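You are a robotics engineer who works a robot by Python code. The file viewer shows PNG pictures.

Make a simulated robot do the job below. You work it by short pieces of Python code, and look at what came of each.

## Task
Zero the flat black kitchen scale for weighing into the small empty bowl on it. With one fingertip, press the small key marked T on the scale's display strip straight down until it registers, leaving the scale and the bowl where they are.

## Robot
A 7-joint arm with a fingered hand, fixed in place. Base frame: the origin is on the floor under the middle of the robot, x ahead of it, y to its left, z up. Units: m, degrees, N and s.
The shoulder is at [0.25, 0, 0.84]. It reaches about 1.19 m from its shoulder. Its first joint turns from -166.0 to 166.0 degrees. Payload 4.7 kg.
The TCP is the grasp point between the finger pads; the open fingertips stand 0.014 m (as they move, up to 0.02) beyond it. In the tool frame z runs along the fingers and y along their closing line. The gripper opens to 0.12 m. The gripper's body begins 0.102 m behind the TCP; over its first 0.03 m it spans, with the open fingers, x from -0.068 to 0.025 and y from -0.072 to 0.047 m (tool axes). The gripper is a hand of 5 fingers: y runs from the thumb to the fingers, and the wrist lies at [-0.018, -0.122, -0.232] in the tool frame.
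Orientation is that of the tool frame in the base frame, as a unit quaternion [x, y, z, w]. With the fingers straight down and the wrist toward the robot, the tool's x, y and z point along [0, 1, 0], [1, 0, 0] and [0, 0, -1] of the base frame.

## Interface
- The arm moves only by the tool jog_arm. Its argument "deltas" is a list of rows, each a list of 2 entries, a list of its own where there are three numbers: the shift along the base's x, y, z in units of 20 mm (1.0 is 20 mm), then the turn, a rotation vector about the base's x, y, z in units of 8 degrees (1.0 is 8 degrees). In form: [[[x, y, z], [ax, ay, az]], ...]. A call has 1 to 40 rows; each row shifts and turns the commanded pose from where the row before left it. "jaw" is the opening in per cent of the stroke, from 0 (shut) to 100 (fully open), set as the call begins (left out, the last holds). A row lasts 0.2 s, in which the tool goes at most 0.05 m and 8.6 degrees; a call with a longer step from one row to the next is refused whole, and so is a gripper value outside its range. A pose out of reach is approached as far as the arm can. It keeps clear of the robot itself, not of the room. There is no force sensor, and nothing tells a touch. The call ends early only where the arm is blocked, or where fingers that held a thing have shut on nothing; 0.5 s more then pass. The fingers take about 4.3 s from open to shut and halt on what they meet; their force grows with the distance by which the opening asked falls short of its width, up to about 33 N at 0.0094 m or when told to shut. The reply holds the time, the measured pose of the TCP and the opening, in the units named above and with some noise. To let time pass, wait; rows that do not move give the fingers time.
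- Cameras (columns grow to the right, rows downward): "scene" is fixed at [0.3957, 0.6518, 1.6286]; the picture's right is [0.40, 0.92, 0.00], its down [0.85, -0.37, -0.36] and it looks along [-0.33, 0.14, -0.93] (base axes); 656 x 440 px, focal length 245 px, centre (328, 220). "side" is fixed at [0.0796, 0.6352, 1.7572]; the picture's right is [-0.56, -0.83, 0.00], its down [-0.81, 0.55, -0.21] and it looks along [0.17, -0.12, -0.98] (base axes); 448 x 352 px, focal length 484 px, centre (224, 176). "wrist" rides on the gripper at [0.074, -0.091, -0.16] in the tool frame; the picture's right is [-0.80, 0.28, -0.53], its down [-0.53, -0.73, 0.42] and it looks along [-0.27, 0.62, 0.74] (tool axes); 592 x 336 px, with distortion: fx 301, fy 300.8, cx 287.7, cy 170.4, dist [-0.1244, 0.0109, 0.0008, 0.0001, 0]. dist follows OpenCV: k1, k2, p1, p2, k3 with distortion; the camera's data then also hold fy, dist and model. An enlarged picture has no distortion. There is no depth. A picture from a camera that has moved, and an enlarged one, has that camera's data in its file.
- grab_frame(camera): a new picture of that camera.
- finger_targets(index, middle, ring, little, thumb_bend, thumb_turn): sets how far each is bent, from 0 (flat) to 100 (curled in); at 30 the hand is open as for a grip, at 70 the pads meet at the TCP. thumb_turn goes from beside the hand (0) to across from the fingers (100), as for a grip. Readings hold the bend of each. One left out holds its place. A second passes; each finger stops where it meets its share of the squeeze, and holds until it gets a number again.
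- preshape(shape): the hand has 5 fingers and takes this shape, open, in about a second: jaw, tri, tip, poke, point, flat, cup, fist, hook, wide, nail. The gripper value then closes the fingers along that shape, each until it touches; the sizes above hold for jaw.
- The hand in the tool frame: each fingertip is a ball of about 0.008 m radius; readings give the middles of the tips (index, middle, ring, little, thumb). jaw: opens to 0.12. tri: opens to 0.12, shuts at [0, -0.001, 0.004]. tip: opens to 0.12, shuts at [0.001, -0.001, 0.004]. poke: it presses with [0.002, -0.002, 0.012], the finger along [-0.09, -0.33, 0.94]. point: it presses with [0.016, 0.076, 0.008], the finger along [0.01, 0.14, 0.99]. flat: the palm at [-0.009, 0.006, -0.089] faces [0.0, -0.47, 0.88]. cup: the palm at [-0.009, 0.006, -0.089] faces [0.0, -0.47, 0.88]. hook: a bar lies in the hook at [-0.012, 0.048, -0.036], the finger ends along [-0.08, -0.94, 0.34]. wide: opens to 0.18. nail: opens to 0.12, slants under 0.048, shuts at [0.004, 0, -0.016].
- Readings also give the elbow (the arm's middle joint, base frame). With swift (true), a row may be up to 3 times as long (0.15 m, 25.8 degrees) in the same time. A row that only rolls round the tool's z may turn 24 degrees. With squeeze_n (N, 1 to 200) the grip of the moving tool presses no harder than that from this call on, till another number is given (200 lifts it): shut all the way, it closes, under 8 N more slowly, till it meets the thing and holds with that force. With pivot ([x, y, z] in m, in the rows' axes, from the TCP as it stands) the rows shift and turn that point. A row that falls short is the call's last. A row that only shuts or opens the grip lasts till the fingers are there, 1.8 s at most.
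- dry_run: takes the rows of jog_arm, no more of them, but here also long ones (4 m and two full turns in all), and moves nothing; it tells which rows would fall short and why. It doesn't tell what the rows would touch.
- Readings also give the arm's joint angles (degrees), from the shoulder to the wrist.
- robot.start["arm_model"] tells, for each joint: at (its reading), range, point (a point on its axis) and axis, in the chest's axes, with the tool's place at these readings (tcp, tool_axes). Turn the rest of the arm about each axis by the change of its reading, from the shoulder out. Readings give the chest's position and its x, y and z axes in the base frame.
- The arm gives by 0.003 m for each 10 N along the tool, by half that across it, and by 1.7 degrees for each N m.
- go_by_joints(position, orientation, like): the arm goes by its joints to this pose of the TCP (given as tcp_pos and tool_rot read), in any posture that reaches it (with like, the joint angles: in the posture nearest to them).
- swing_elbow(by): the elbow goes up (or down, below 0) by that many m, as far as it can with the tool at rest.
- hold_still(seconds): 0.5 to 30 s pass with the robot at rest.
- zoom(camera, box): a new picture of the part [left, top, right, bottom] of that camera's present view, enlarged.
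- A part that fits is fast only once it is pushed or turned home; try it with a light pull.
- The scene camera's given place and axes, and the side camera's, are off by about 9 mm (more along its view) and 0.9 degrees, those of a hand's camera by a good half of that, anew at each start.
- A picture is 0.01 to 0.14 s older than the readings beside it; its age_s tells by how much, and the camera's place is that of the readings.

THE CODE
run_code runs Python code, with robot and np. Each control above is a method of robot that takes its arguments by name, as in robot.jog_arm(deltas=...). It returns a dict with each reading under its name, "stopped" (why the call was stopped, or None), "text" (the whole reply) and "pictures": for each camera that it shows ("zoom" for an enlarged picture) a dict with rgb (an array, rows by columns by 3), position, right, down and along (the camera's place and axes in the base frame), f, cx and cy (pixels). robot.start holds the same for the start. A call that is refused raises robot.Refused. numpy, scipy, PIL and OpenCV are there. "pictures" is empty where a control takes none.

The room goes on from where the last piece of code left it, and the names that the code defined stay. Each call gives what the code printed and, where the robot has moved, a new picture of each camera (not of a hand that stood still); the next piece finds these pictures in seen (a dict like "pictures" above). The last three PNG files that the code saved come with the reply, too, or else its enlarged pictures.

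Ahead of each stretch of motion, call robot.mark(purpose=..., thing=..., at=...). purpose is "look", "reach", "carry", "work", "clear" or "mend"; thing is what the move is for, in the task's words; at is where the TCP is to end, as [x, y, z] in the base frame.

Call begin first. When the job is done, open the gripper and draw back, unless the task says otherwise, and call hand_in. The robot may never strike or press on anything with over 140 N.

Request:
begin()

```text
The code runs in /workdir/runs/start0.
clock: 0.0
tcp_pos: [0.032, 0.4179, 1.1333]
tool_rot: [0.707, 0.707, 0.0, 0.0]
width: 0.1197
shape: jaw
bend: [30.0, 30.0, 30.0, 30.0, 30.0, 97.0]
fingertips: [[0.007, 0.0671, 0.0039], [-0.013, 0.0679, 0.0049], [-0.0326, 0.0682, -0.0003], [-0.0516, 0.0675, -0.0218], [0.0, -0.0686, 0.0034]]
joint angles: [-130.4, 7.2, -2.4, 85.0, -29.9, 113.2, 124.0]
elbow: [0.1885, 0.0728, 1.3207]
chest position: [0.2497, -0.0006, 0.8405]
chest axes: [[1.0, 0.0004, -0.0001], [-0.0004, 1.0, -0.0001], [0.0001, 0.0001, 1.0]]
at 0 s; pictures: scene, wrist, side
```

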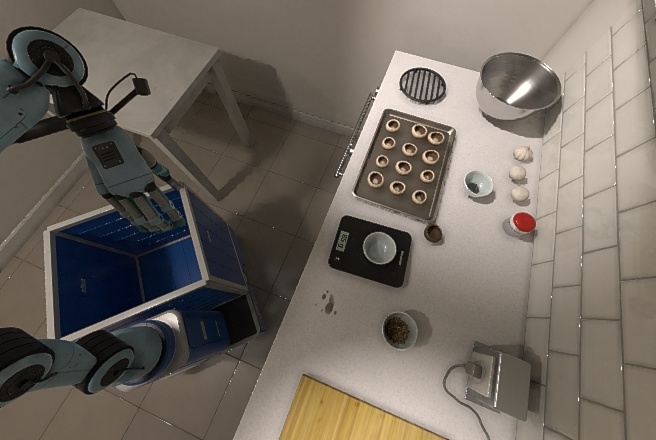

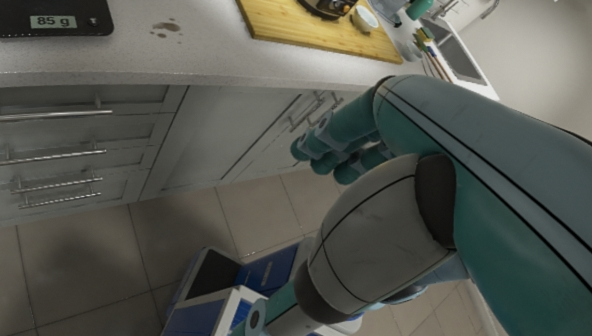

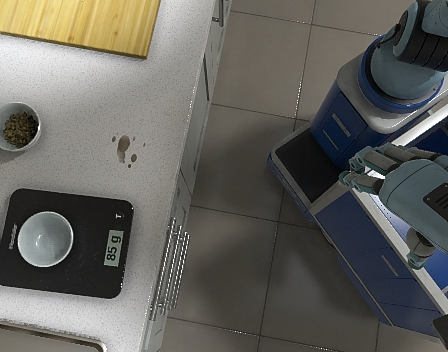

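```python
from PIL import Image
print(robot.start.keys())
for k,p in robot.start['pictures'].items():
    print(k,{a:b for a,b in p.items() if a!='rgb'})
print(robot.start['arm_model'])
zs=robot.zoom(camera='side',box=[80,190,160,270])
zc=robot.zoom(camera='scene',box=[315,220,375,280])
zw=robot.zoom(camera='wrist',box=[20,0,130,60])
for z in (zs,zc,zw):
    print(z['text']); p=z['pictures']['zoom']; print(p['rgb'].shape,{a:b for a,b in p.items() if a!='rgb'})
```

```text
dict_keys(['stopped', 'text', 'clock', 'tcp_pos', 'tool_rot', 'width', 'shape', 'bend', 'fingertips', 'joint angles', 'elbow', 'chest position', 'chest axes', 'pictures', 'arm_model'])
scene {'position': array([0.3957, 0.6518, 1.6286]), 'right': array([0.4003, 0.9164, 0.    ]), 'down': array([ 0.8544, -0.3733, -0.3614]), 'along': array([-0.3312,  0.1447, -0.9324]), 'f': 245.3, 'cx': 328.0, 'cy': 220.0, 'age_s': 0.038}
wrist {'position': array([-0.0579,  0.4912,  1.2938]), 'right': array([ 0.28  , -0.8037,  0.525 ]), 'down': array([-0.7319, -0.5326, -0.4251]), 'along': array([ 0.6213, -0.2653, -0.7374]), 'f': 301.0, 'cx': 287.7, 'cy': 170.4, 'fy': 300.8, 'dist': array([-1.244e-01,  1.090e-02,  8.000e-04,  1.000e-04,  0.000e+00]), 'model': 'radial', 'age_s': 0.023}
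side {'position': array([0.0796, 0.6352, 1.7572]), 'right': array([-0.5586, -0.8294,  0.    ]), 'down': array([-0.8115,  0.5465, -0.2067]), 'along': array([ 0.1714, -0.1154, -0.9784]), 'f': 483.6, 'cx': 224.0, 'cy': 176.0, 'age_s': 0.023}
{'at': [-130.4, 7.16, -2.41, 84.98, -29.91, 113.18, 124.03], 'range': [[-164.0, 164.0], [-84.0, 118.0], [-26.0, 95.0], [2.0, 147.0], [-164.0, 164.0], [-115.0, 115.0], [-172.0, 172.0]], 'point': [[0.0, -0.0001, -0.1599], [0.0, -0.0001, 0.0001], [-0.0197, 0.023, 0.242], [-0.0603, 0.0706, 0.4814], [-0.1498, 0.1758, 0.5246], [-0.3404, 0.3997, 0.5261], [-0.2983, 0.3998, 0.4702]], 'axis': [[0.0001, 0.0001, -1.0], [-0.7616, -0.6481, -0.0001], [-0.7616, -0.6481, -0.0001], [-0.7616, -0.6481, -0.0001], [-0.6481, 0.7615, 0.0049], [-0.6617, -0.5599, -0.4988], [0.6018, 0.0004, -0.7987]], 'slides': [False, False, False, False, False, False, False], 'tcp': [-0.218, 0.4177, 0.2938], 'tool_axes': [[-0.0005, 1.0, 0.0001], [1.0, 0.0005, -0.0001], [-0.0001, 0.0001, -1.0]]}
4.40 times; it has an f, cx and cy of its own
(352, 448, 3) {'position': array([0.0796, 0.6352, 1.7572]), 'right': array([-0.5586, -0.8294,  0.    ]), 'down': array([-0.8115,  0.5465, -0.2067]), 'along': array([ 0.1714, -0.1154, -0.9784]), 'f': 2127.6, 'cx': 681.6, 'cy': -61.6, 'age_s': 0.023}
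7.33 times; it has an f, cx and cy of its own
(440, 656, 3) {'position': array([0.3957, 0.6518, 1.6286]), 'right': array([0.4003, 0.9164, 0.    ]), 'down': array([ 0.8544, -0.3733, -0.3614]), 'along': array([-0.3312,  0.1447, -0.9324]), 'f': 1799.2, 'cx': 203.3, 'cy': 0.0, 'age_s': 0.038}
3.70 times; it has an f, cx and cy of its own
(335, 592, 3) {'position': array([-0.0579,  0.4912,  1.2938]), 'right': array([ 0.28  , -0.8037,  0.525 ]), 'down': array([-0.7319, -0.5326, -0.4251]), 'along': array([ 0.6213, -0.2653, -0.7374]), 'f': 1114.9, 'cx': 1207.0, 'cy': 768.1, 'age_s': 0.023}
at 0 s; pictures: 002_zoom.png, 003_zoom.png, 004_zoom.png
```

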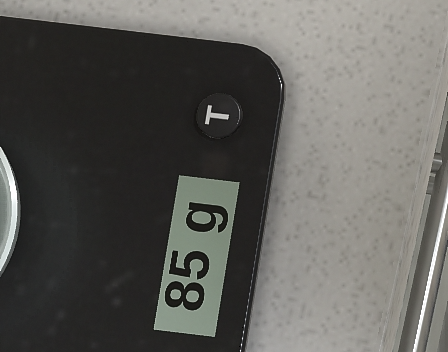

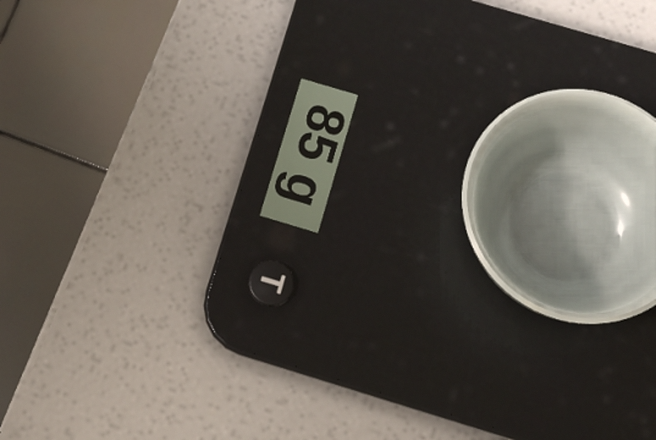

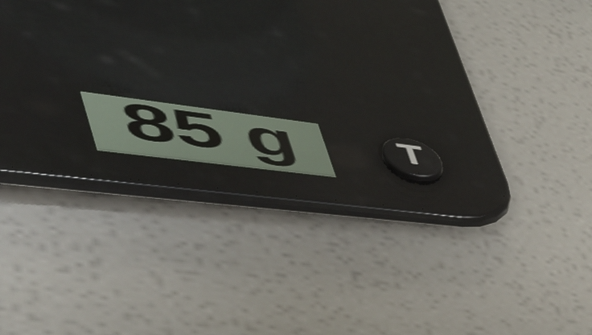

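```python
def ray(p,u,v):
    d=p['right']*(u-p['cx'])/p['f']+p['down']*(v-p['cy'])/p.get('fy',p['f'])+p['along']
    return np.array(p['position']),d/np.linalg.norm(d)
def tri(rays):
    A=np.zeros((3,3));b=np.zeros(3)
    for o,d in rays:
        M=np.eye(3)-np.outer(d,d);A+=M;b+=M@o
    x=np.linalg.solve(A,b)
    return x,[np.linalg.norm(np.cross(x-o,d)) for o,d in rays]
def proj(p,X):
    r=np.array(X)-p['position']
    return np.array([p['cx']+p['f']*(r@p['right'])/(r@p['along']),p['cy']+p.get('fy',p['f'])*(r@p['down'])/(r@p['along'])])
def atz(r,z):
    o,d=r; return o+d*(z-o[2])/d[2]
ps,pc,pw=[z['pictures']['zoom'] for z in (zs,zc,zw)]
pts={'T':[(217,115),(271,284),(412,157)],
'd_farR':[(179,176),(319,233),(319,124)],
'd_nearR':[(239,182),(260,215),(336,177)],
'd_farL':[(154,330),(358,95),(80,92)],
'd_nearL':[(216,337),(301,79),(98,150)]}
np.set_printoptions(precision=4,suppress=True)
for k,v in pts.items():
    rs=[ray(p,*uv) for p,uv in zip((ps,pc,pw),v)]
    print(k,*tri(rs))
    print('   ',tri(rs[:2])[0],tri(rs[1:])[0],tri(rs[::2])[0])
for c in ('scene','side','wrist'):
    im=Image.fromarray(robot.start['pictures'][c]['rgb']); im.resize((im.width*2,im.height*2),Image.LANCZOS).save(f'{c}_big.png')
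```

```text
T [0.2682 0.7304 0.943 ] [np.float64(0.005575516169975705), np.float64(0.005100559907195707), np.float64(0.0018538426001545886)]
    [0.2677 0.7321 0.9298] [0.2709 0.7334 0.942 ] [0.2626 0.725  0.9514]
d_farR [0.257  0.7553 0.9417] [np.float64(0.006212189098463557), np.float64(0.005794962451251531), np.float64(0.002231103954707174)]
    [0.2562 0.7577 0.9277] [0.2601 0.7587 0.9407] [0.2512 0.7488 0.9508]
d_nearR [0.2416 0.7374 0.9418] [np.float64(0.005799645097459679), np.float64(0.00550285772683185), np.float64(0.0018798624153097206)]
    [0.2406 0.7391 0.9298] [0.2442 0.7406 0.9406] [0.2364 0.7315 0.9504]
d_farL [0.2122 0.7935 0.9421] [np.float64(0.006305197493926947), np.float64(0.005638874988937094), np.float64(0.001758257687739715)]
    [0.2108 0.796  0.9297] [0.2149 0.7974 0.9407] [0.2071 0.7864 0.9513]
d_nearL [0.1969 0.7754 0.9422] [np.float64(0.006314326567350352), np.float64(0.005619618644292267), np.float64(0.0018215883363993312)]
    [0.1952 0.7777 0.9296] [0.1996 0.7792 0.9408] [0.1919 0.7684 0.9518]
at 0 s; pictures: scene_big.png, side_big.png, wrist_big.png
```

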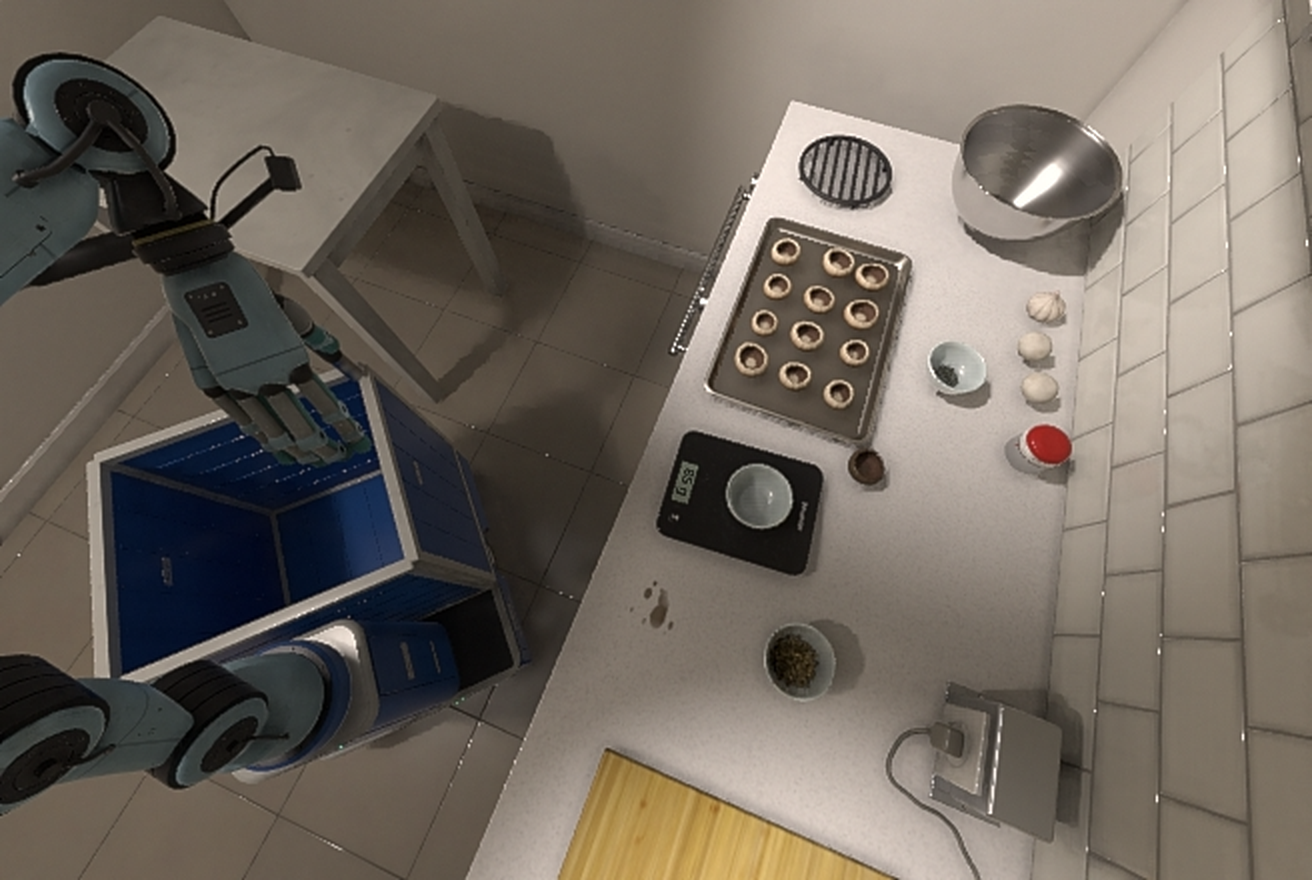

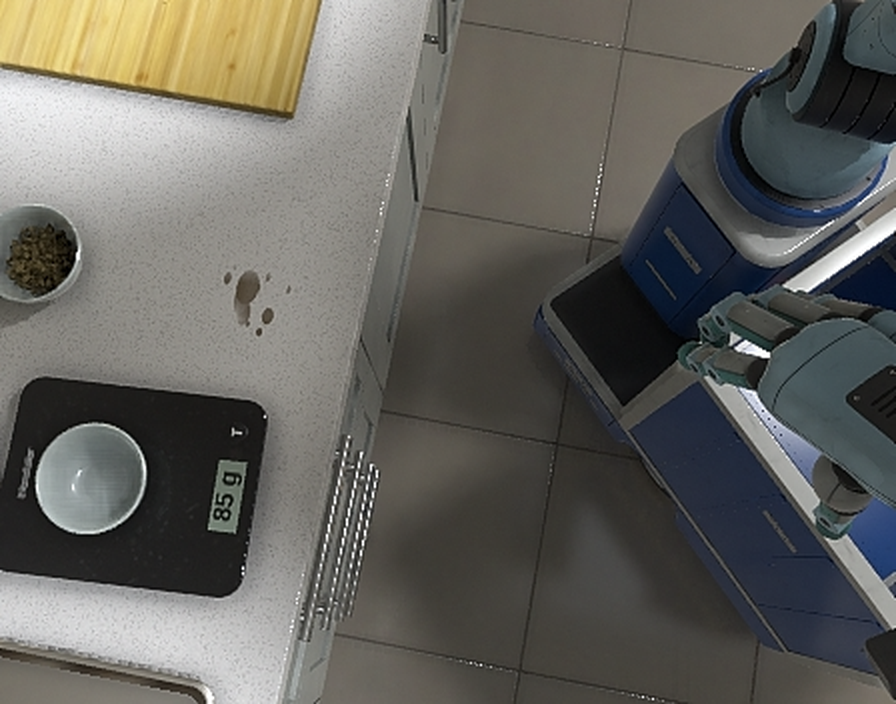

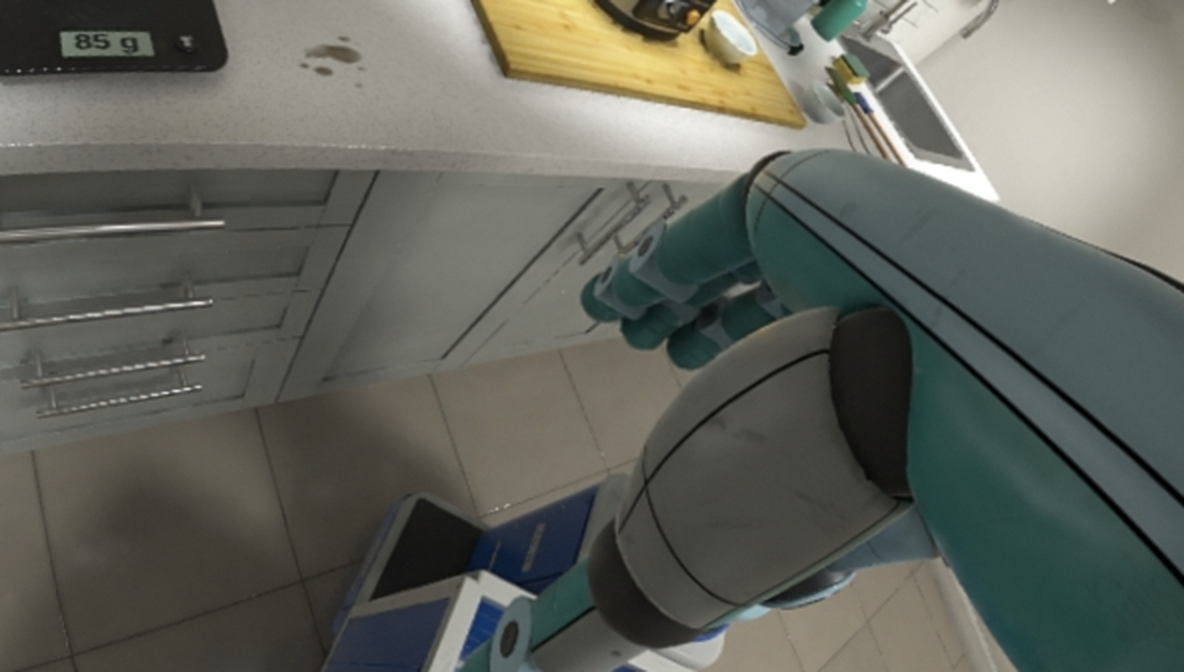

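```python
from scipy.spatial.transform import Rotation as Rot
S=robot.start['pictures']
print('bowl rim',tri([ray(S['side'],45.5,239),ray(S['scene'],379.5,247.7)]))
print('stain',tri([ray(S['side'],123.5,143),ray(S['scene'],329.5,304)]))
def rows(dp,rv,n,smooth=True):
    t=np.linspace(0,1,n+1); s=(3*t**2-2*t**3) if smooth else t
    return [[list(map(float,np.array(dp)*d/0.02)),list(map(float,np.array(rv)*d/8))] for d in np.diff(s)]
p0=np.array(robot.start['tcp_pos'])
hov=np.array([0.268,0.730,1.045])
for yaw in (30,50,70):
    r=rows(hov-p0,[0,0,yaw],16)+rows([0,0,-0.1],[0,0,0],5)
    print(yaw,robot.dry_run(deltas=r)['text'])
# extra wrist close-ups at the start pose for later calibration
W0=[robot.zoom(camera='wrist',box=[20,0,200,100])['pictures']['zoom']]
```

```text
bowl rim (array([0.2934, 0.8459, 0.9699]), [np.float64(0.005367291108574714), np.float64(0.005367291108574388)])
stain (array([0.3719, 0.6593, 0.9352]), [np.float64(0.007291109955974066), np.float64(0.007291109955974425)])
30 every row is in reach
fingertips at the last pose, as now bent (base frame): [[0.323, 0.77, 0.941], [0.333, 0.753, 0.94], [0.344, 0.736, 0.945], [0.352, 0.719, 0.967], [0.208, 0.695, 0.942]]
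50 every row is in reach
fingertips at the last pose, as now bent (base frame): [[0.306, 0.787, 0.941], [0.322, 0.774, 0.94], [0.338, 0.762, 0.945], [0.35, 0.749, 0.967], [0.224, 0.677, 0.942]]
70 every row is in reach
fingertips at the last pose, as now bent (base frame): [[0.285, 0.796, 0.941], [0.304, 0.789, 0.94], [0.323, 0.784, 0.945], [0.339, 0.776, 0.967], [0.245, 0.665, 0.942]]
at 0 s; pictures: scene, wrist, side, 008_zoom.png
```

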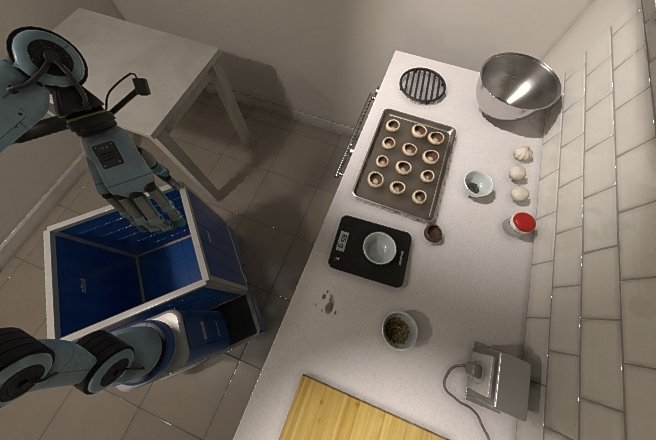

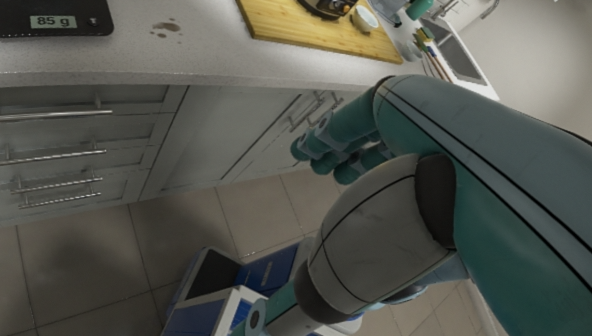

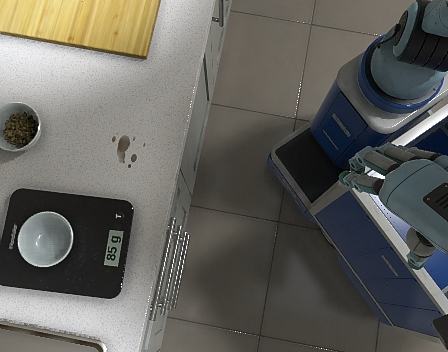

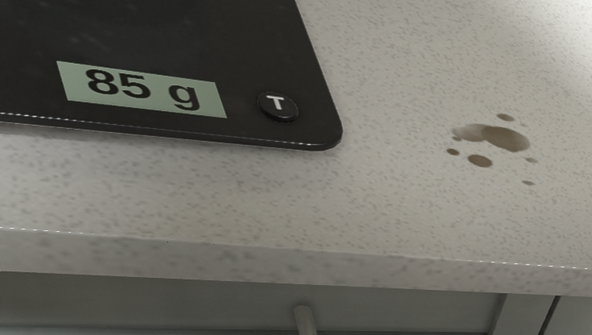

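```python
hov=np.array([0.270,0.730,1.035])
robot.mark(purpose='reach',thing='key marked T on the kitchen scale',at=hov.tolist())
r=robot.preshape(shape='poke'); print(r['text'])
r1=robot.jog_arm(deltas=rows(hov-p0,[0,0,50],14)); print(r1['text'])
```

```text
clock: 1.6
tcp_pos: [0.032, 0.4179, 1.1334]
tool_rot: [0.707, 0.707, 0.0, 0.0]
width: 0.0
shape: poke
bend: [67.0, 92.0, 93.0, 93.0, 100.0, 96.0]
fingertips: [[0.0018, 0.0082, 0.0057], [-0.0109, -0.0045, -0.0542], [-0.0302, -0.0084, -0.0624], [-0.0451, -0.0106, -0.0685], [0.0112, 0.0, -0.0467]]
joint angles: [-130.4, 7.2, -2.4, 84.9, -29.9, 113.2, 124.0]
elbow: [0.1885, 0.0728, 1.3207]
chest position: [0.2497, -0.0007, 0.8405]
chest axes: [[1.0, 0.0, -0.0001], [0.0, 1.0, -0.0001], [0.0001, 0.0001, 1.0]]
clock: 4.9
tcp_pos: [0.2714, 0.7296, 1.0349]
tool_rot: [0.344, 0.939, 0.0, 0.002]
width: 0.0
shape: poke
bend: [71.0, 93.0, 95.0, 96.0, 100.0, 100.0]
fingertips: [[0.0029, -0.0003, 0.0032], [-0.0111, -0.0039, -0.0561], [-0.0291, -0.0081, -0.0656], [-0.0439, -0.0106, -0.0738], [0.0069, -0.0048, -0.0492]]
joint angles: [-94.2, 17.2, 2.0, 79.4, -30.3, 57.0, 55.5]
elbow: [0.2371, 0.1914, 1.2895]
joints allow a turn about the tool's z of: [70.0, -150.0]
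chest position: [0.2498, -0.0007, 0.8405]
chest axes: [[1.0, 0.0, -0.0001], [0.0, 1.0, -0.0002], [0.0001, 0.0002, 1.0]]
at 5 s; pictures: scene, wrist, side
```

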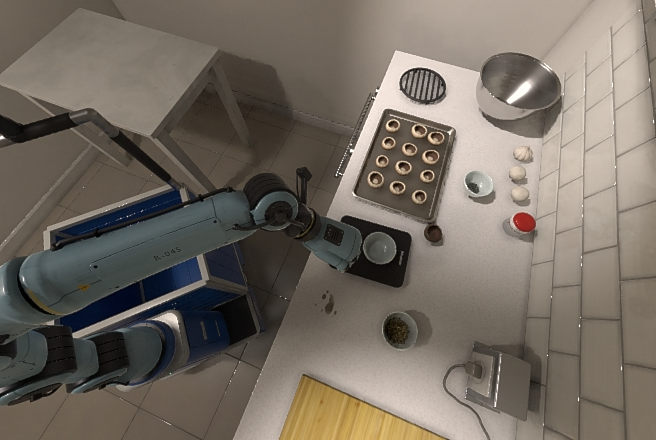

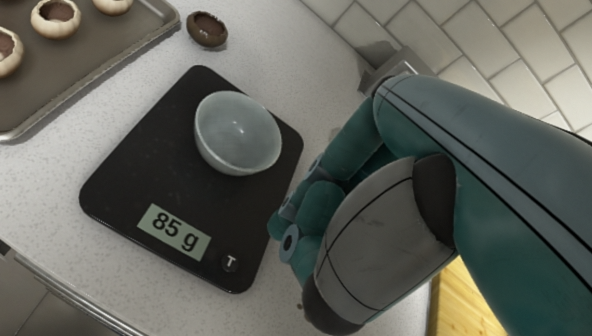

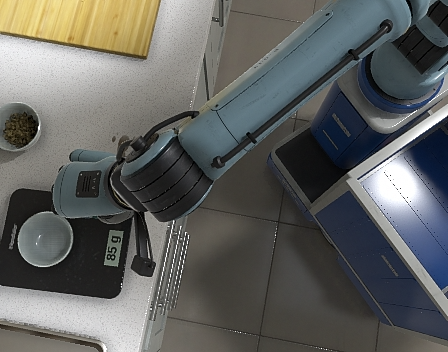

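```python
z1=robot.zoom(camera='wrist',box=[120,180,330,300]); p1=z1['pictures']['zoom']; print(z1['text'],{a:b for a,b in p1.items() if a!='rgb'})
R1=Rot.from_quat(r1['tool_rot']); tip=np.array(r1['tcp_pos'])+R1.apply(r1['fingertips'][0])
print(tip,proj(p1,tip),proj(p1,[0.268,0.730,0.943]))
z1b=robot.zoom(camera='wrist',box=[240,195,340,255]); p1b=z1b['pictures']['zoom']; print(proj(p1b,tip),p1b['f']*0.008/np.linalg.norm(tip-p1b['position']))
```

```text
2.59 times; it has an f, cx and cy of its own {'position': array([0.1555, 0.7078, 1.1937]), 'right': array([ 0.7923, -0.306 ,  0.5279]), 'down': array([-0.0663, -0.9032, -0.424 ]), 'along': array([ 0.6064,  0.3008, -0.736 ]), 'f': 780.1, 'cx': 472.5, 'cy': -25.1, 'age_s': 0.044}
[0.269  0.7312 1.0317] [461.4305 134.8077] [322.1293 211.8263]
[259.7208 202.731 ] 66.16889991673222
at 5 s; pictures: 013_zoom.png, 014_zoom.png
```

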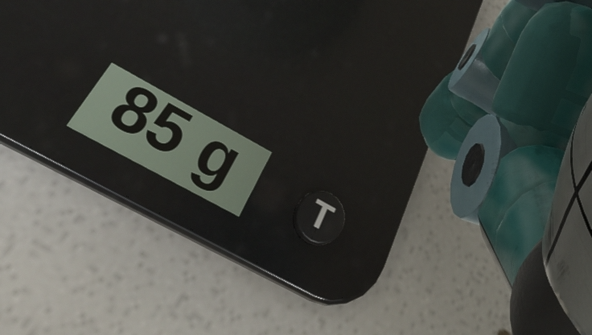

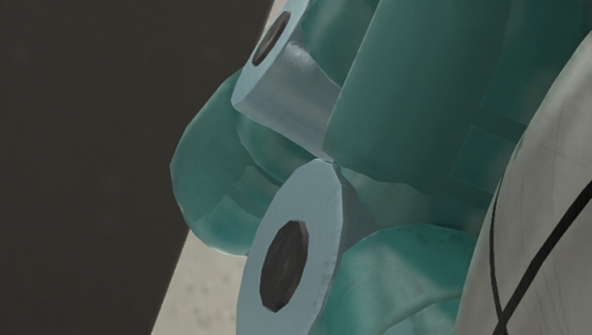

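```python
from scipy.optimize import least_squares
names=list(pts)
obs=[] # cam id, pic, name, uv
for k,v in pts.items():
    for cid,p,uv in zip((0,1,2),(ps,pc,pw),v): obs.append((cid,p,k,uv))
for k,uv in {'T':(321,216),'d_farR':(271.5,152),'d_nearR':(239,216.5),'d_farL':(111.5,63),'d_nearL':(66.5,125.5)}.items(): obs.append((2,p1,k,uv))
fixed=[(2,p1b,tip,(241,183),6.0)]
def proj2(p,X,e):
    Rm=np.array([p['right'],p['down'],p['along']])
    c=Rot.from_rotvec(e[3:]).apply(Rm@(np.array(X)-p['position'])-e[:3])
    return np.array([p['cx']+p['f']*c[0]/c[2],p['cy']+p['f']*c[1]/c[2]])
def fit():
    def res(x):
        E=x[:18].reshape(3,6);P=dict(zip(names,x[18:].reshape(-1,3)));o=[]
        for cid,p,k,uv in obs:
            sig=np.hypot(1.0,p['f']*0.0012)
            o+=list((proj2(p,P[k],E[cid])-uv)/sig)
        for cid,p,X,uv,s in fixed: o+=list((proj2(p,X,E[cid])-uv)/s)
        for i,s in enumerate((1,1,.55)):
            o+=list(E[i,:3]/(np.array([.005,.005,.008])*s))+list(E[i,3:]/(np.radians(.6)*s))
        zz=np.array([P[k][2] for k in names[1:5]]);o+=list((zz-zz.mean())/0.0002)
        return np.array(o)
    x0=np.r_[np.zeros(18),np.tile([0.25,0.75,0.94],len(names))]
    s=least_squares(res,x0,x_scale=0.01);C=np.linalg.inv(s.jac.T@s.jac)
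    print('cost',s.cost);print(s.x[:18].reshape(3,6));print(s.x[18:].reshape(-1,3));print('sd T',np.sqrt(np.diag(C))[18:21])
    return s.x
x=fit()
print(tri([ray(pw,412,157),ray(p1,321,216)]))
```

```text
cost 3.926489871505411
[[-0.0008 -0.0014 -0.0013 -0.0037  0.0023 -0.0065]
 [-0.0025  0.0021  0.      0.0063  0.0071 -0.0031]
 [ 0.0008  0.0013  0.0015  0.0051 -0.006   0.003 ]]
[[0.2721 0.7262 0.9379]
 [0.2609 0.751  0.9368]
 [0.2454 0.7331 0.9368]
 [0.216  0.7898 0.9368]
 [0.2007 0.7719 0.9368]]
sd T [0.0028 0.0009 0.0048]
(array([0.2659, 0.728 , 0.9472]), [np.float64(0.0006841866645641839), np.float64(0.0006841866645642361)])
at 5 s; pictures: none, as the robot has not moved
```

```python
off=R1.apply(r1['fingertips'][0])
tgt=np.array([0.2705-off[0],0.7268-off[1],0.978])
robot.mark(purpose='reach',thing='key marked T on the kitchen scale',at=tgt.tolist())
r2=robot.jog_arm(deltas=rows(tgt-np.array(r1['tcp_pos']),[0,0,0],5)); print(tgt,r2['text'])
R2=Rot.from_quat(r2['tool_rot']); tip2=np.array(r2['tcp_pos'])+R2.apply(r2['fingertips'][0])
p2=robot.zoom(camera='wrist',box=[130,160,340,280])['pictures']['zoom']
print(tip2,p2['position'],proj2(p2,x[18:21],x[12:18]),proj(p2,[0.2659,0.728,0.9472]))
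```

```text
[0.2729 0.7252 0.978 ] clock: 6.4
tcp_pos: [0.2711, 0.7254, 0.9786]
tool_rot: [0.345, 0.939, 0.001, 0.002]
width: 0.0
shape: poke
bend: [71.0, 93.0, 95.0, 96.0, 100.0, 100.0]
fingertips: [[0.0029, -0.0003, 0.0032], [-0.0111, -0.0039, -0.0561], [-0.0291, -0.0081, -0.0656], [-0.0439, -0.0106, -0.0738], [0.0069, -0.0048, -0.0492]]
joint angles: [-94.2, 15.7, 5.4, 84.6, -33.1, 50.9, 60.3]
elbow: [0.2354, 0.1942, 1.2862]
joints allow a turn about the tool's z of: [90.0, -160.0]
chest position: [0.2498, -0.0006, 0.8405]
chest axes: [[1.0, 0.0, -0.0001], [0.0, 1.0, -0.0002], [0.0001, 0.0002, 1.0]]
[0.2687 0.7271 0.9754] [0.1574 0.7036 1.1369] [360.4393 223.6443] [363.7151 221.5706]
at 6 s; pictures: scene, wrist, side, 016_zoom.png
```

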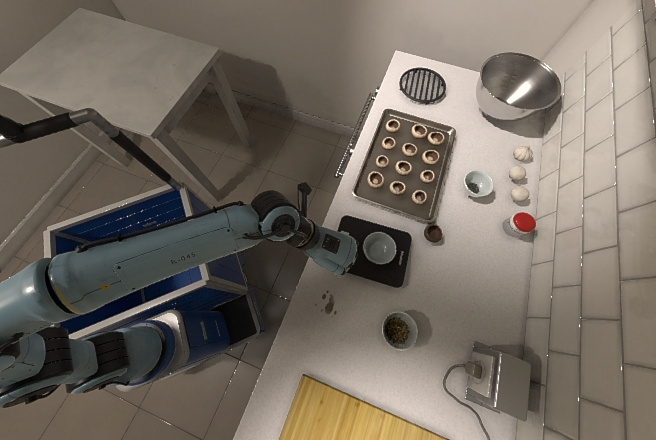

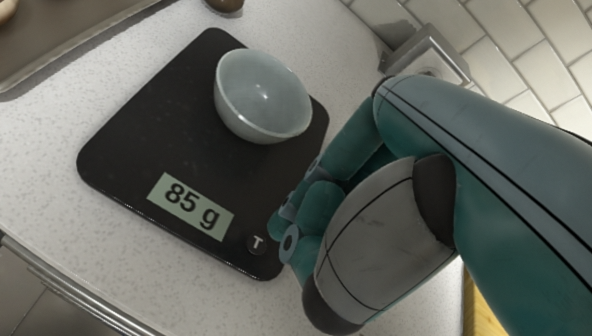

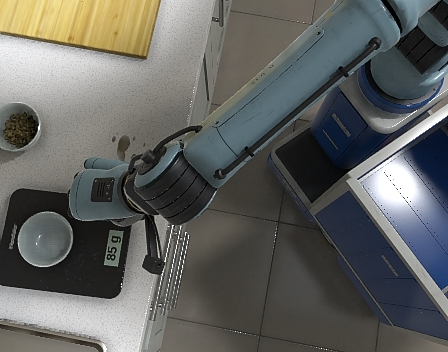

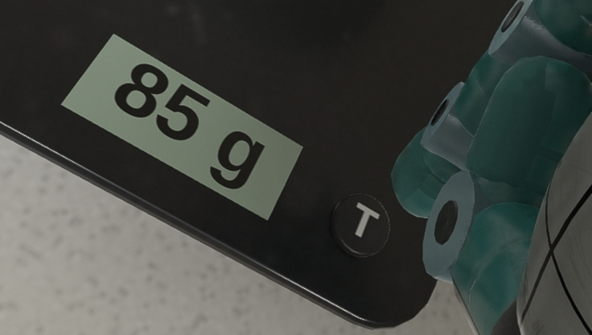

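```python
for k,uv in {'T':(361.5,224),'d_farR':(303.5,147),'d_nearR':(268,220.5),'d_farL':(114,33.5),'d_nearL':(61,104)}.items(): obs.append((2,p2,k,uv))
x=fit()
print(tri([ray(p1,321,216),ray(p2,361.5,224)]), tri([ray(pw,412,157),ray(p1,321,216),ray(p2,361.5,224)]))
from PIL import ImageDraw
im=Image.fromarray(p2['rgb']).resize((1184,670));d=ImageDraw.Draw(im)
for dz in np.arange(0,0.05,0.005):
    u=proj2(p2,tip2-[0,0,dz],x[12:18])*2; d.ellipse([u[0]-3,u[1]-3,u[0]+3,u[1]+3],fill='red'); print(round(tip2[2]-dz,4),u/2)
im.save('ov.png')
```

```text
cost 12.158053534203368
[[-0.0007 -0.0014 -0.0014 -0.004   0.0023 -0.0061]
 [-0.0026  0.002   0.0001  0.006   0.0074 -0.003 ]
 [-0.0013  0.0014 -0.002   0.0013 -0.0165  0.007 ]]
[[0.2718 0.7258 0.9394]
 [0.2609 0.7507 0.9379]
 [0.2453 0.7328 0.9379]
 [0.216  0.7894 0.9379]
 [0.2005 0.7715 0.9379]]
sd T [0.0023 0.0009 0.0035]
(array([0.2674, 0.7284, 0.9428]), [np.float64(0.0003726982291244734), np.float64(0.00037269822912456034)]) (array([0.2655, 0.7278, 0.9475]), [np.float64(0.0008078995279159006), np.float64(0.0006803479111475634), np.float64(0.0005286071728393884)])
0.9754 [418.5466 185.8084]
0.9704 [408.1768 191.3583]
0.9654 [398.1786 196.7092]
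0.9604 [388.5324 201.8717]
0.9554 [379.22   206.8557]
0.9504 [370.2242 211.6701]
0.9454 [361.5293 216.3235]
0.9404 [353.1204 220.8239]
0.9354 [344.9836 225.1786]
0.9304 [337.1058 229.3947]
at 6 s; pictures: ov.png
```

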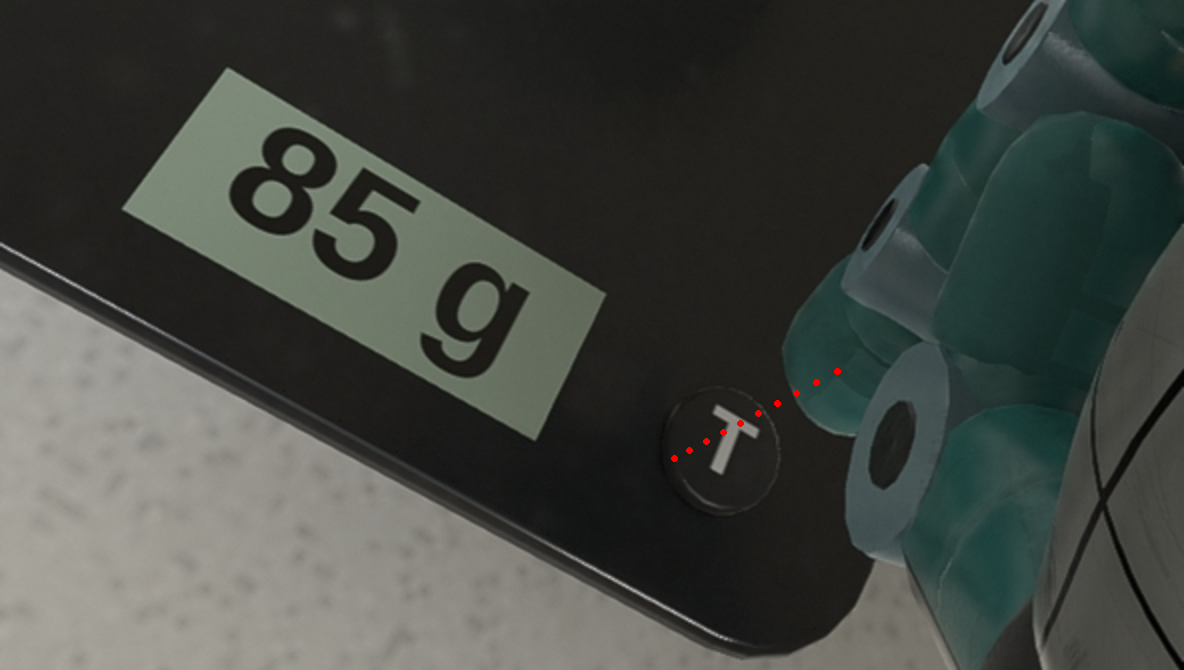

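```python
robot.mark(purpose='work',thing='key marked T on the kitchen scale',at=[0.2735,0.7243,0.948])
d=rows([0.002,-0.0013,-0.014],[0,0,0],2,False)+[[[0,0,-dz/0.02],[0,0,0]] for dz in (0.005,0.004,0.003,0.002,0.001,0.001)]
r3=robot.jog_arm(deltas=d); print(r3['text'])
p3=robot.zoom(camera='wrist',box=[130,140,340,260])['pictures']['zoom']
```

```text
clock: 8.5
tcp_pos: [0.2747, 0.7232, 0.948]
tool_rot: [0.345, 0.939, 0.001, 0.002]
width: 0.0
shape: poke
bend: [71.0, 93.0, 95.0, 96.0, 100.0, 100.0]
fingertips: [[0.0029, -0.0003, 0.0032], [-0.0111, -0.0039, -0.0561], [-0.0291, -0.0081, -0.0656], [-0.0439, -0.0106, -0.0738], [0.0069, -0.0048, -0.0492]]
joint angles: [-93.9, 15.3, 7.3, 86.9, -34.8, 47.7, 62.8]
elbow: [0.236, 0.1977, 1.2831]
joints allow a turn about the tool's z of: [90.0, -160.0]
chest position: [0.2498, -0.0007, 0.8405]
chest axes: [[1.0, 0.0, -0.0001], [0.0, 1.0, -0.0002], [0.0001, 0.0002, 1.0]]
at 9 s; pictures: scene, wrist, side, 019_zoom.png
```

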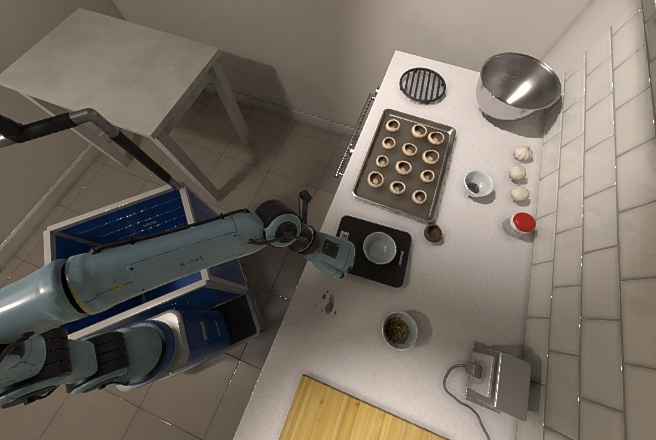

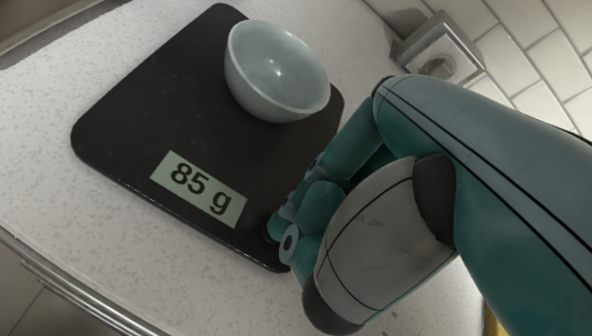

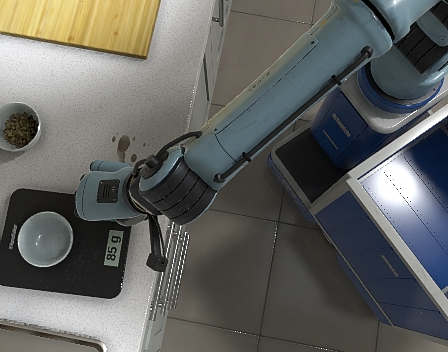

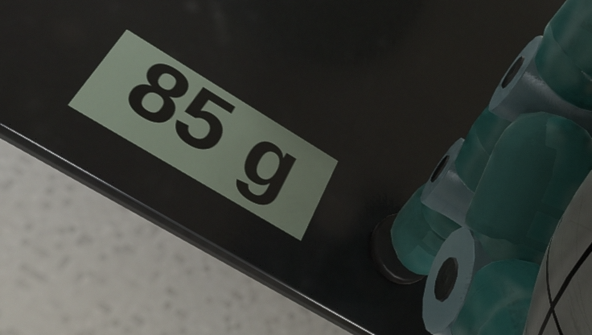

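```python
for k,uv in {'d_farR':(338.5,161),'d_nearR':(301.5,241),'d_farL':(127,29),'d_nearL':(67.5,105)}.items(): obs.append((2,p3,k,uv))
x=fit()
for k in names:
    rs=[ray(p,*uv) for c,p,kk,uv in obs if kk==k and c==2 and p is not pw]
    print(k,tri(rs))
R3=Rot.from_quat(r3['tool_rot']); tip3=np.array(r3['tcp_pos'])+R3.apply(r3['fingertips'][0]); print(tip3)
p3b=robot.zoom(camera='wrist',box=[235,200,325,256])['pictures']['zoom']
a=(255*(p3b['rgb']/255.)**0.55).astype(np.uint8)
Image.fromarray(a).resize((1184,670),Image.LANCZOS).save('close.png')
print(p3b['f'],2*proj2(p3b,tip3,x[12:18]),2*proj2(p3b,tip3-[0,0,.0085],x[12:18]),2*proj2(p3b,x[18:21],x[12:18]))
```

```text
cost 15.924713577299102
[[-0.0009 -0.0014 -0.0004 -0.0038  0.0025 -0.0066]
 [-0.0025  0.0019  0.0012  0.006   0.0072 -0.0035]
 [-0.0005  0.0017 -0.0008  0.0008 -0.013   0.0052]]
[[0.2716 0.7259 0.9397]
 [0.2607 0.7509 0.9383]
 [0.2453 0.733  0.9383]
 [0.2161 0.7894 0.9383]
 [0.2007 0.7716 0.9383]]
sd T [0.0022 0.0009 0.0033]
T (array([0.2674, 0.7284, 0.9428]), [np.float64(0.0003726982291244734), np.float64(0.00037269822912456034)])
d_farR (array([0.2565, 0.7526, 0.9423]), [np.float64(0.000733107714513329), np.float64(0.0006272059444307037), np.float64(0.00016253643231494672)])
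d_nearR (array([0.2407, 0.7347, 0.9443]), [np.float64(0.0005792699451631751), np.float64(0.0005178521039564199), np.float64(0.00016608629335713234)])
d_farL (array([0.2137, 0.7911, 0.9406]), [np.float64(0.0011168625953233307), np.float64(0.0007708192685194663), np.float64(0.00034879215922140326)])
d_nearL (array([0.1986, 0.7737, 0.9401]), [np.float64(0.0010861697697841439), np.float64(0.0007448174675387493), np.float64(0.00034158412898996294)])
[0.2723 0.7249 0.9448]
1760.2 [575.7268 366.0973] [498.9949 406.9587] [514.0977 374.2353]
at 9 s; pictures: close.png
```

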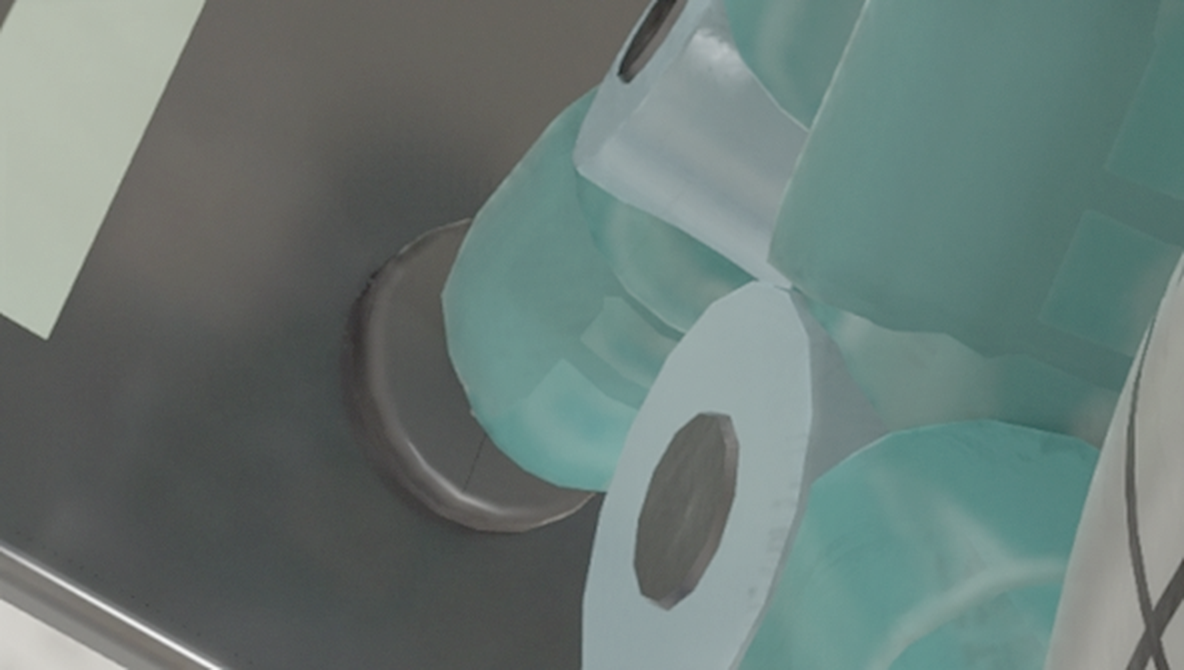

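```python
robot.mark(purpose='work',thing='key marked T on the kitchen scale',at=[0.274,0.724,0.944])
r4=robot.jog_arm(deltas=[[[0,0,-dz/0.02],[0,0,0]] for dz in (0.0015,0.0015,0.001)]); print(r4['text'])
p4=robot.zoom(camera='wrist',box=[130,140,340,260])['pictures']['zoom']
p4b=robot.zoom(camera='wrist',box=[235,200,325,256])['pictures']['zoom']
Image.fromarray(p4['rgb']).save('p4.png')
Image.fromarray((255*(p4b['rgb']/255.)**0.55).astype(np.uint8)).resize((1184,670),Image.LANCZOS).save('close.png')
```

```text
clock: 9.5
tcp_pos: [0.2752, 0.7245, 0.9451]
tool_rot: [0.345, 0.939, 0.001, 0.002]
width: 0.0
shape: poke
bend: [71.0, 93.0, 95.0, 96.0, 100.0, 100.0]
fingertips: [[0.0029, -0.0003, 0.0032], [-0.0111, -0.0039, -0.0561], [-0.0291, -0.0081, -0.0656], [-0.0439, -0.0106, -0.0738], [0.0069, -0.0048, -0.0492]]
joint angles: [-93.9, 15.4, 7.4, 86.9, -35.0, 47.4, 63.0]
elbow: [0.2355, 0.1968, 1.2826]
joints allow a turn about the tool's z of: [90.0, -160.0]
chest position: [0.2498, -0.0006, 0.8405]
chest axes: [[1.0, 0.0, -0.0001], [0.0, 1.0, -0.0002], [0.0001, 0.0002, 1.0]]
at 9 s; pictures: scene, wrist, side, p4.png, close.png
```

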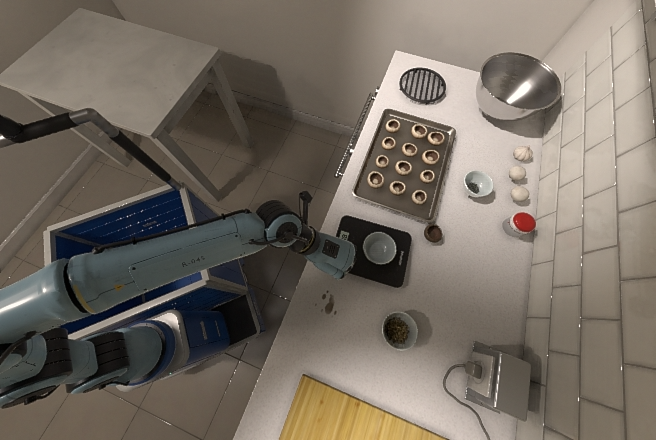

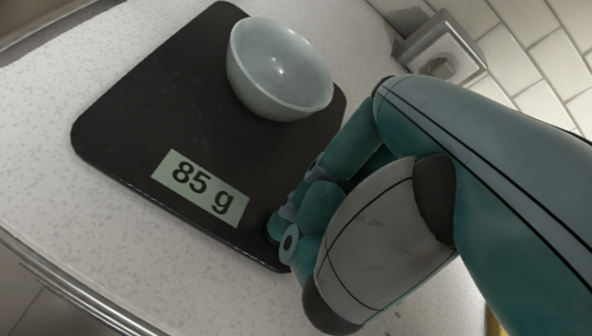

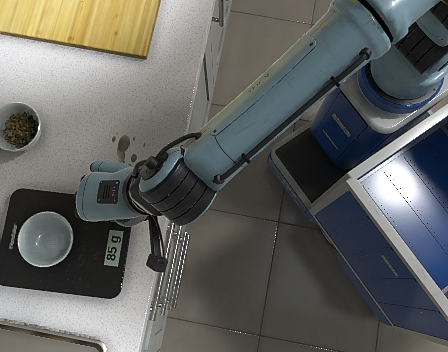

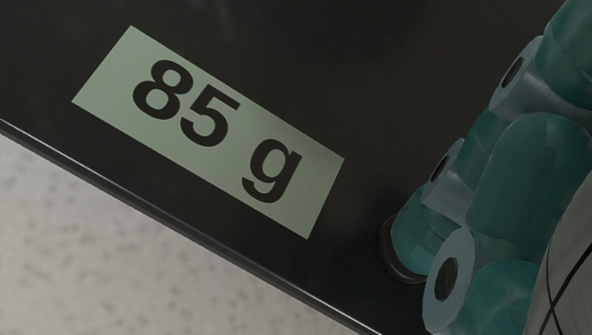

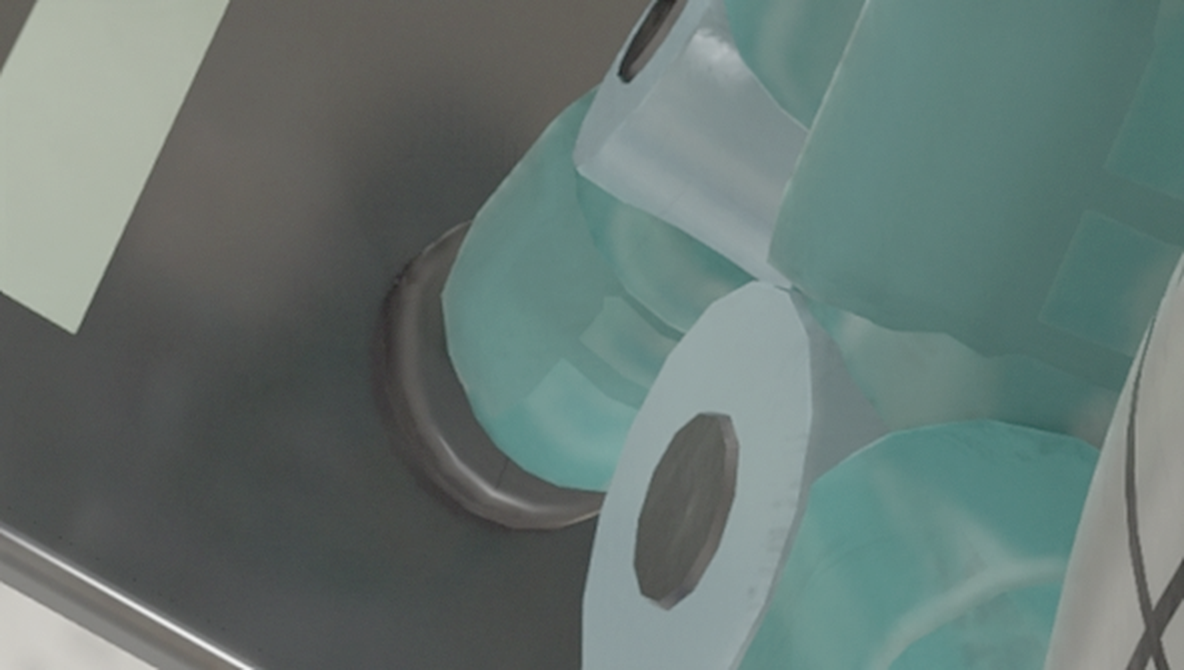

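```python
import cv2
def disp_corners(p):
    a=p['rgb'].astype(float); m=((a[...,1]>85)&(a[...,1]-a[...,0]>6)&(a[...,1]-a[...,2]>12)).astype(np.uint8)
    cs,_=cv2.findContours(m,cv2.RETR_EXTERNAL,cv2.CHAIN_APPROX_NONE); c=max(cs,key=cv2.contourArea)
    q=cv2.approxPolyDP(cv2.convexHull(c),8,True)[:,0].astype(float); c=c[:,0].astype(float)
    L=[]
    for i in range(4):
        a0,a1=q[i],q[(i+1)%4]; t=(a1-a0)/np.linalg.norm(a1-a0); n=np.array([-t[1],t[0]])
        s=(c-a0)@t; sel=(abs((c-a0)@n)<3)&(s>4)&(s<np.linalg.norm(a1-a0)-4)
        P=c[sel];mu=P.mean(0);nn=np.linalg.svd(P-mu)[2][1]
        if nn@(mu-q.mean(0))<0: nn=-nn
        L.append(np.r_[nn,-nn@mu-0.4])
    out=[np.cross(L[i-1],L[i]) for i in range(4)]
    out=np.array([o[:2]/o[2] for o in out]); 
    return out[[np.argmax(out[:,0]),np.argmax(out[:,1]),np.argmin(out[:,1]),np.argmin(out[:,0])]]
ims=[]
for p in (p1,p2,p3,p4):
    q=disp_corners(p); print(q.ravel(),p['position'])
    dst=np.float32([[59,0],[59,23.6],[0,0],[0,23.6]])*10+[-560,60]
    H=cv2.getPerspectiveTransform(np.float32(q),np.float32(dst))
    w=cv2.warpPerspective((255*(p['rgb']/255.)**0.5).astype(np.uint8),H,(380,360),flags=cv2.INTER_CUBIC)
    for g in range(0,380,50): w[::6,g]=(255,0,0)
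    for g in range(0,360,50): w[g,::6]=(255,0,0)
    ims.append(w)
Image.fromarray(np.vstack([np.hstack(ims[:2]),np.hstack(ims[2:])])).save('cmp.png')
```

```text
[270.434  152.1207 237.9532 215.0245 111.4162  62.5733  66.4803 124.9953] [0.1555 0.7078 1.1937]
[301.5592 146.7987 266.7922 219.0742 113.2991  33.6677  60.9253 104.0194] [0.1574 0.7036 1.1369]
[335.4012 161.2048 299.372  238.4705 126.705   29.2861  68.1347 104.557 ] [0.1601 0.7022 1.1074]
[341.7079 159.7994 306.3019 237.9243 131.      24.2436  71.2865 101.2062] [0.159  0.7016 1.1027]
at 9 s; pictures: cmp.png
```

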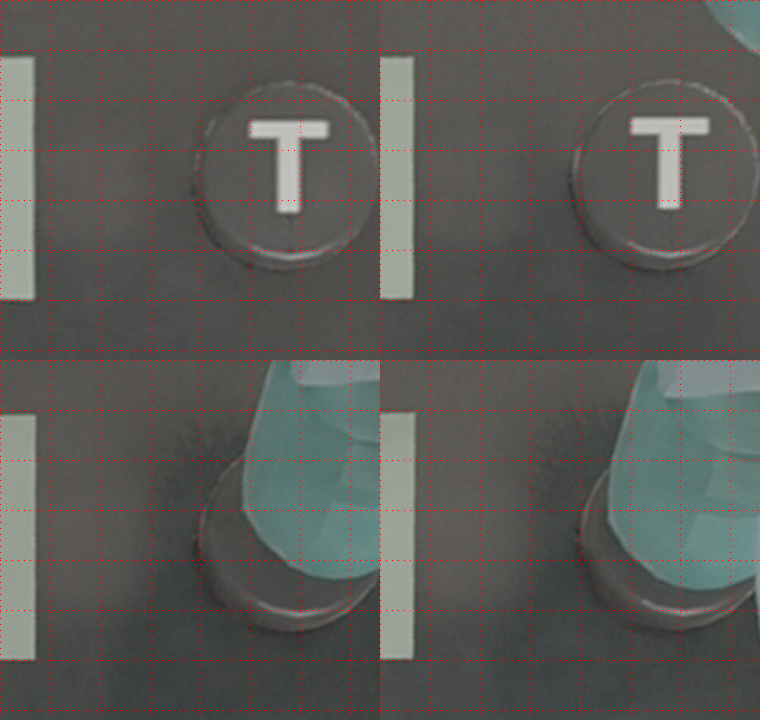

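```python
robot.mark(purpose='work',thing='key marked T on the kitchen scale',at=[0.2765,0.7245,0.939])
r5=robot.jog_arm(deltas=[[[0.1,0.015,-0.05],[0,0,0]]]+[[[0,0,-dz/0.02],[0,0,0]] for dz in (0.0015,0.0015,0.001)]); print(r5['text'])
p5=robot.zoom(camera='wrist',box=[130,140,340,260])['pictures']['zoom']
p5b=robot.zoom(camera='wrist',box=[235,200,325,256])['pictures']['zoom']
print(p5['position'])
Image.fromarray(p5['rgb']).save('p5.png')
Image.fromarray((255*(p5b['rgb']/255.)**0.55).astype(np.uint8)).resize((1184,670),Image.LANCZOS).save('close.png')
```

```text
clock: 10.5
tcp_pos: [0.2764, 0.7253, 0.9415]
tool_rot: [0.344, 0.939, 0.002, 0.002]
width: 0.0
shape: poke
bend: [71.0, 93.0, 95.0, 96.0, 100.0, 100.0]
fingertips: [[0.0029, -0.0003, 0.0032], [-0.0111, -0.0039, -0.0561], [-0.0291, -0.0081, -0.0656], [-0.0439, -0.0106, -0.0738], [0.0069, -0.0048, -0.0492]]
joint angles: [-93.7, 15.5, 7.6, 87.0, -35.2, 47.0, 63.2]
elbow: [0.2375, 0.2023, 1.2823]
joints allow a turn about the tool's z of: [90.0, -170.0]
chest position: [0.2498, -0.0008, 0.8405]
chest axes: [[1.0, -0.0001, -0.0001], [0.0001, 1.0, -0.0001], [0.0001, 0.0001, 1.0]]
[0.1617 0.7027 1.1011]
at 11 s; pictures: scene, wrist, side, p5.png, close.png
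```

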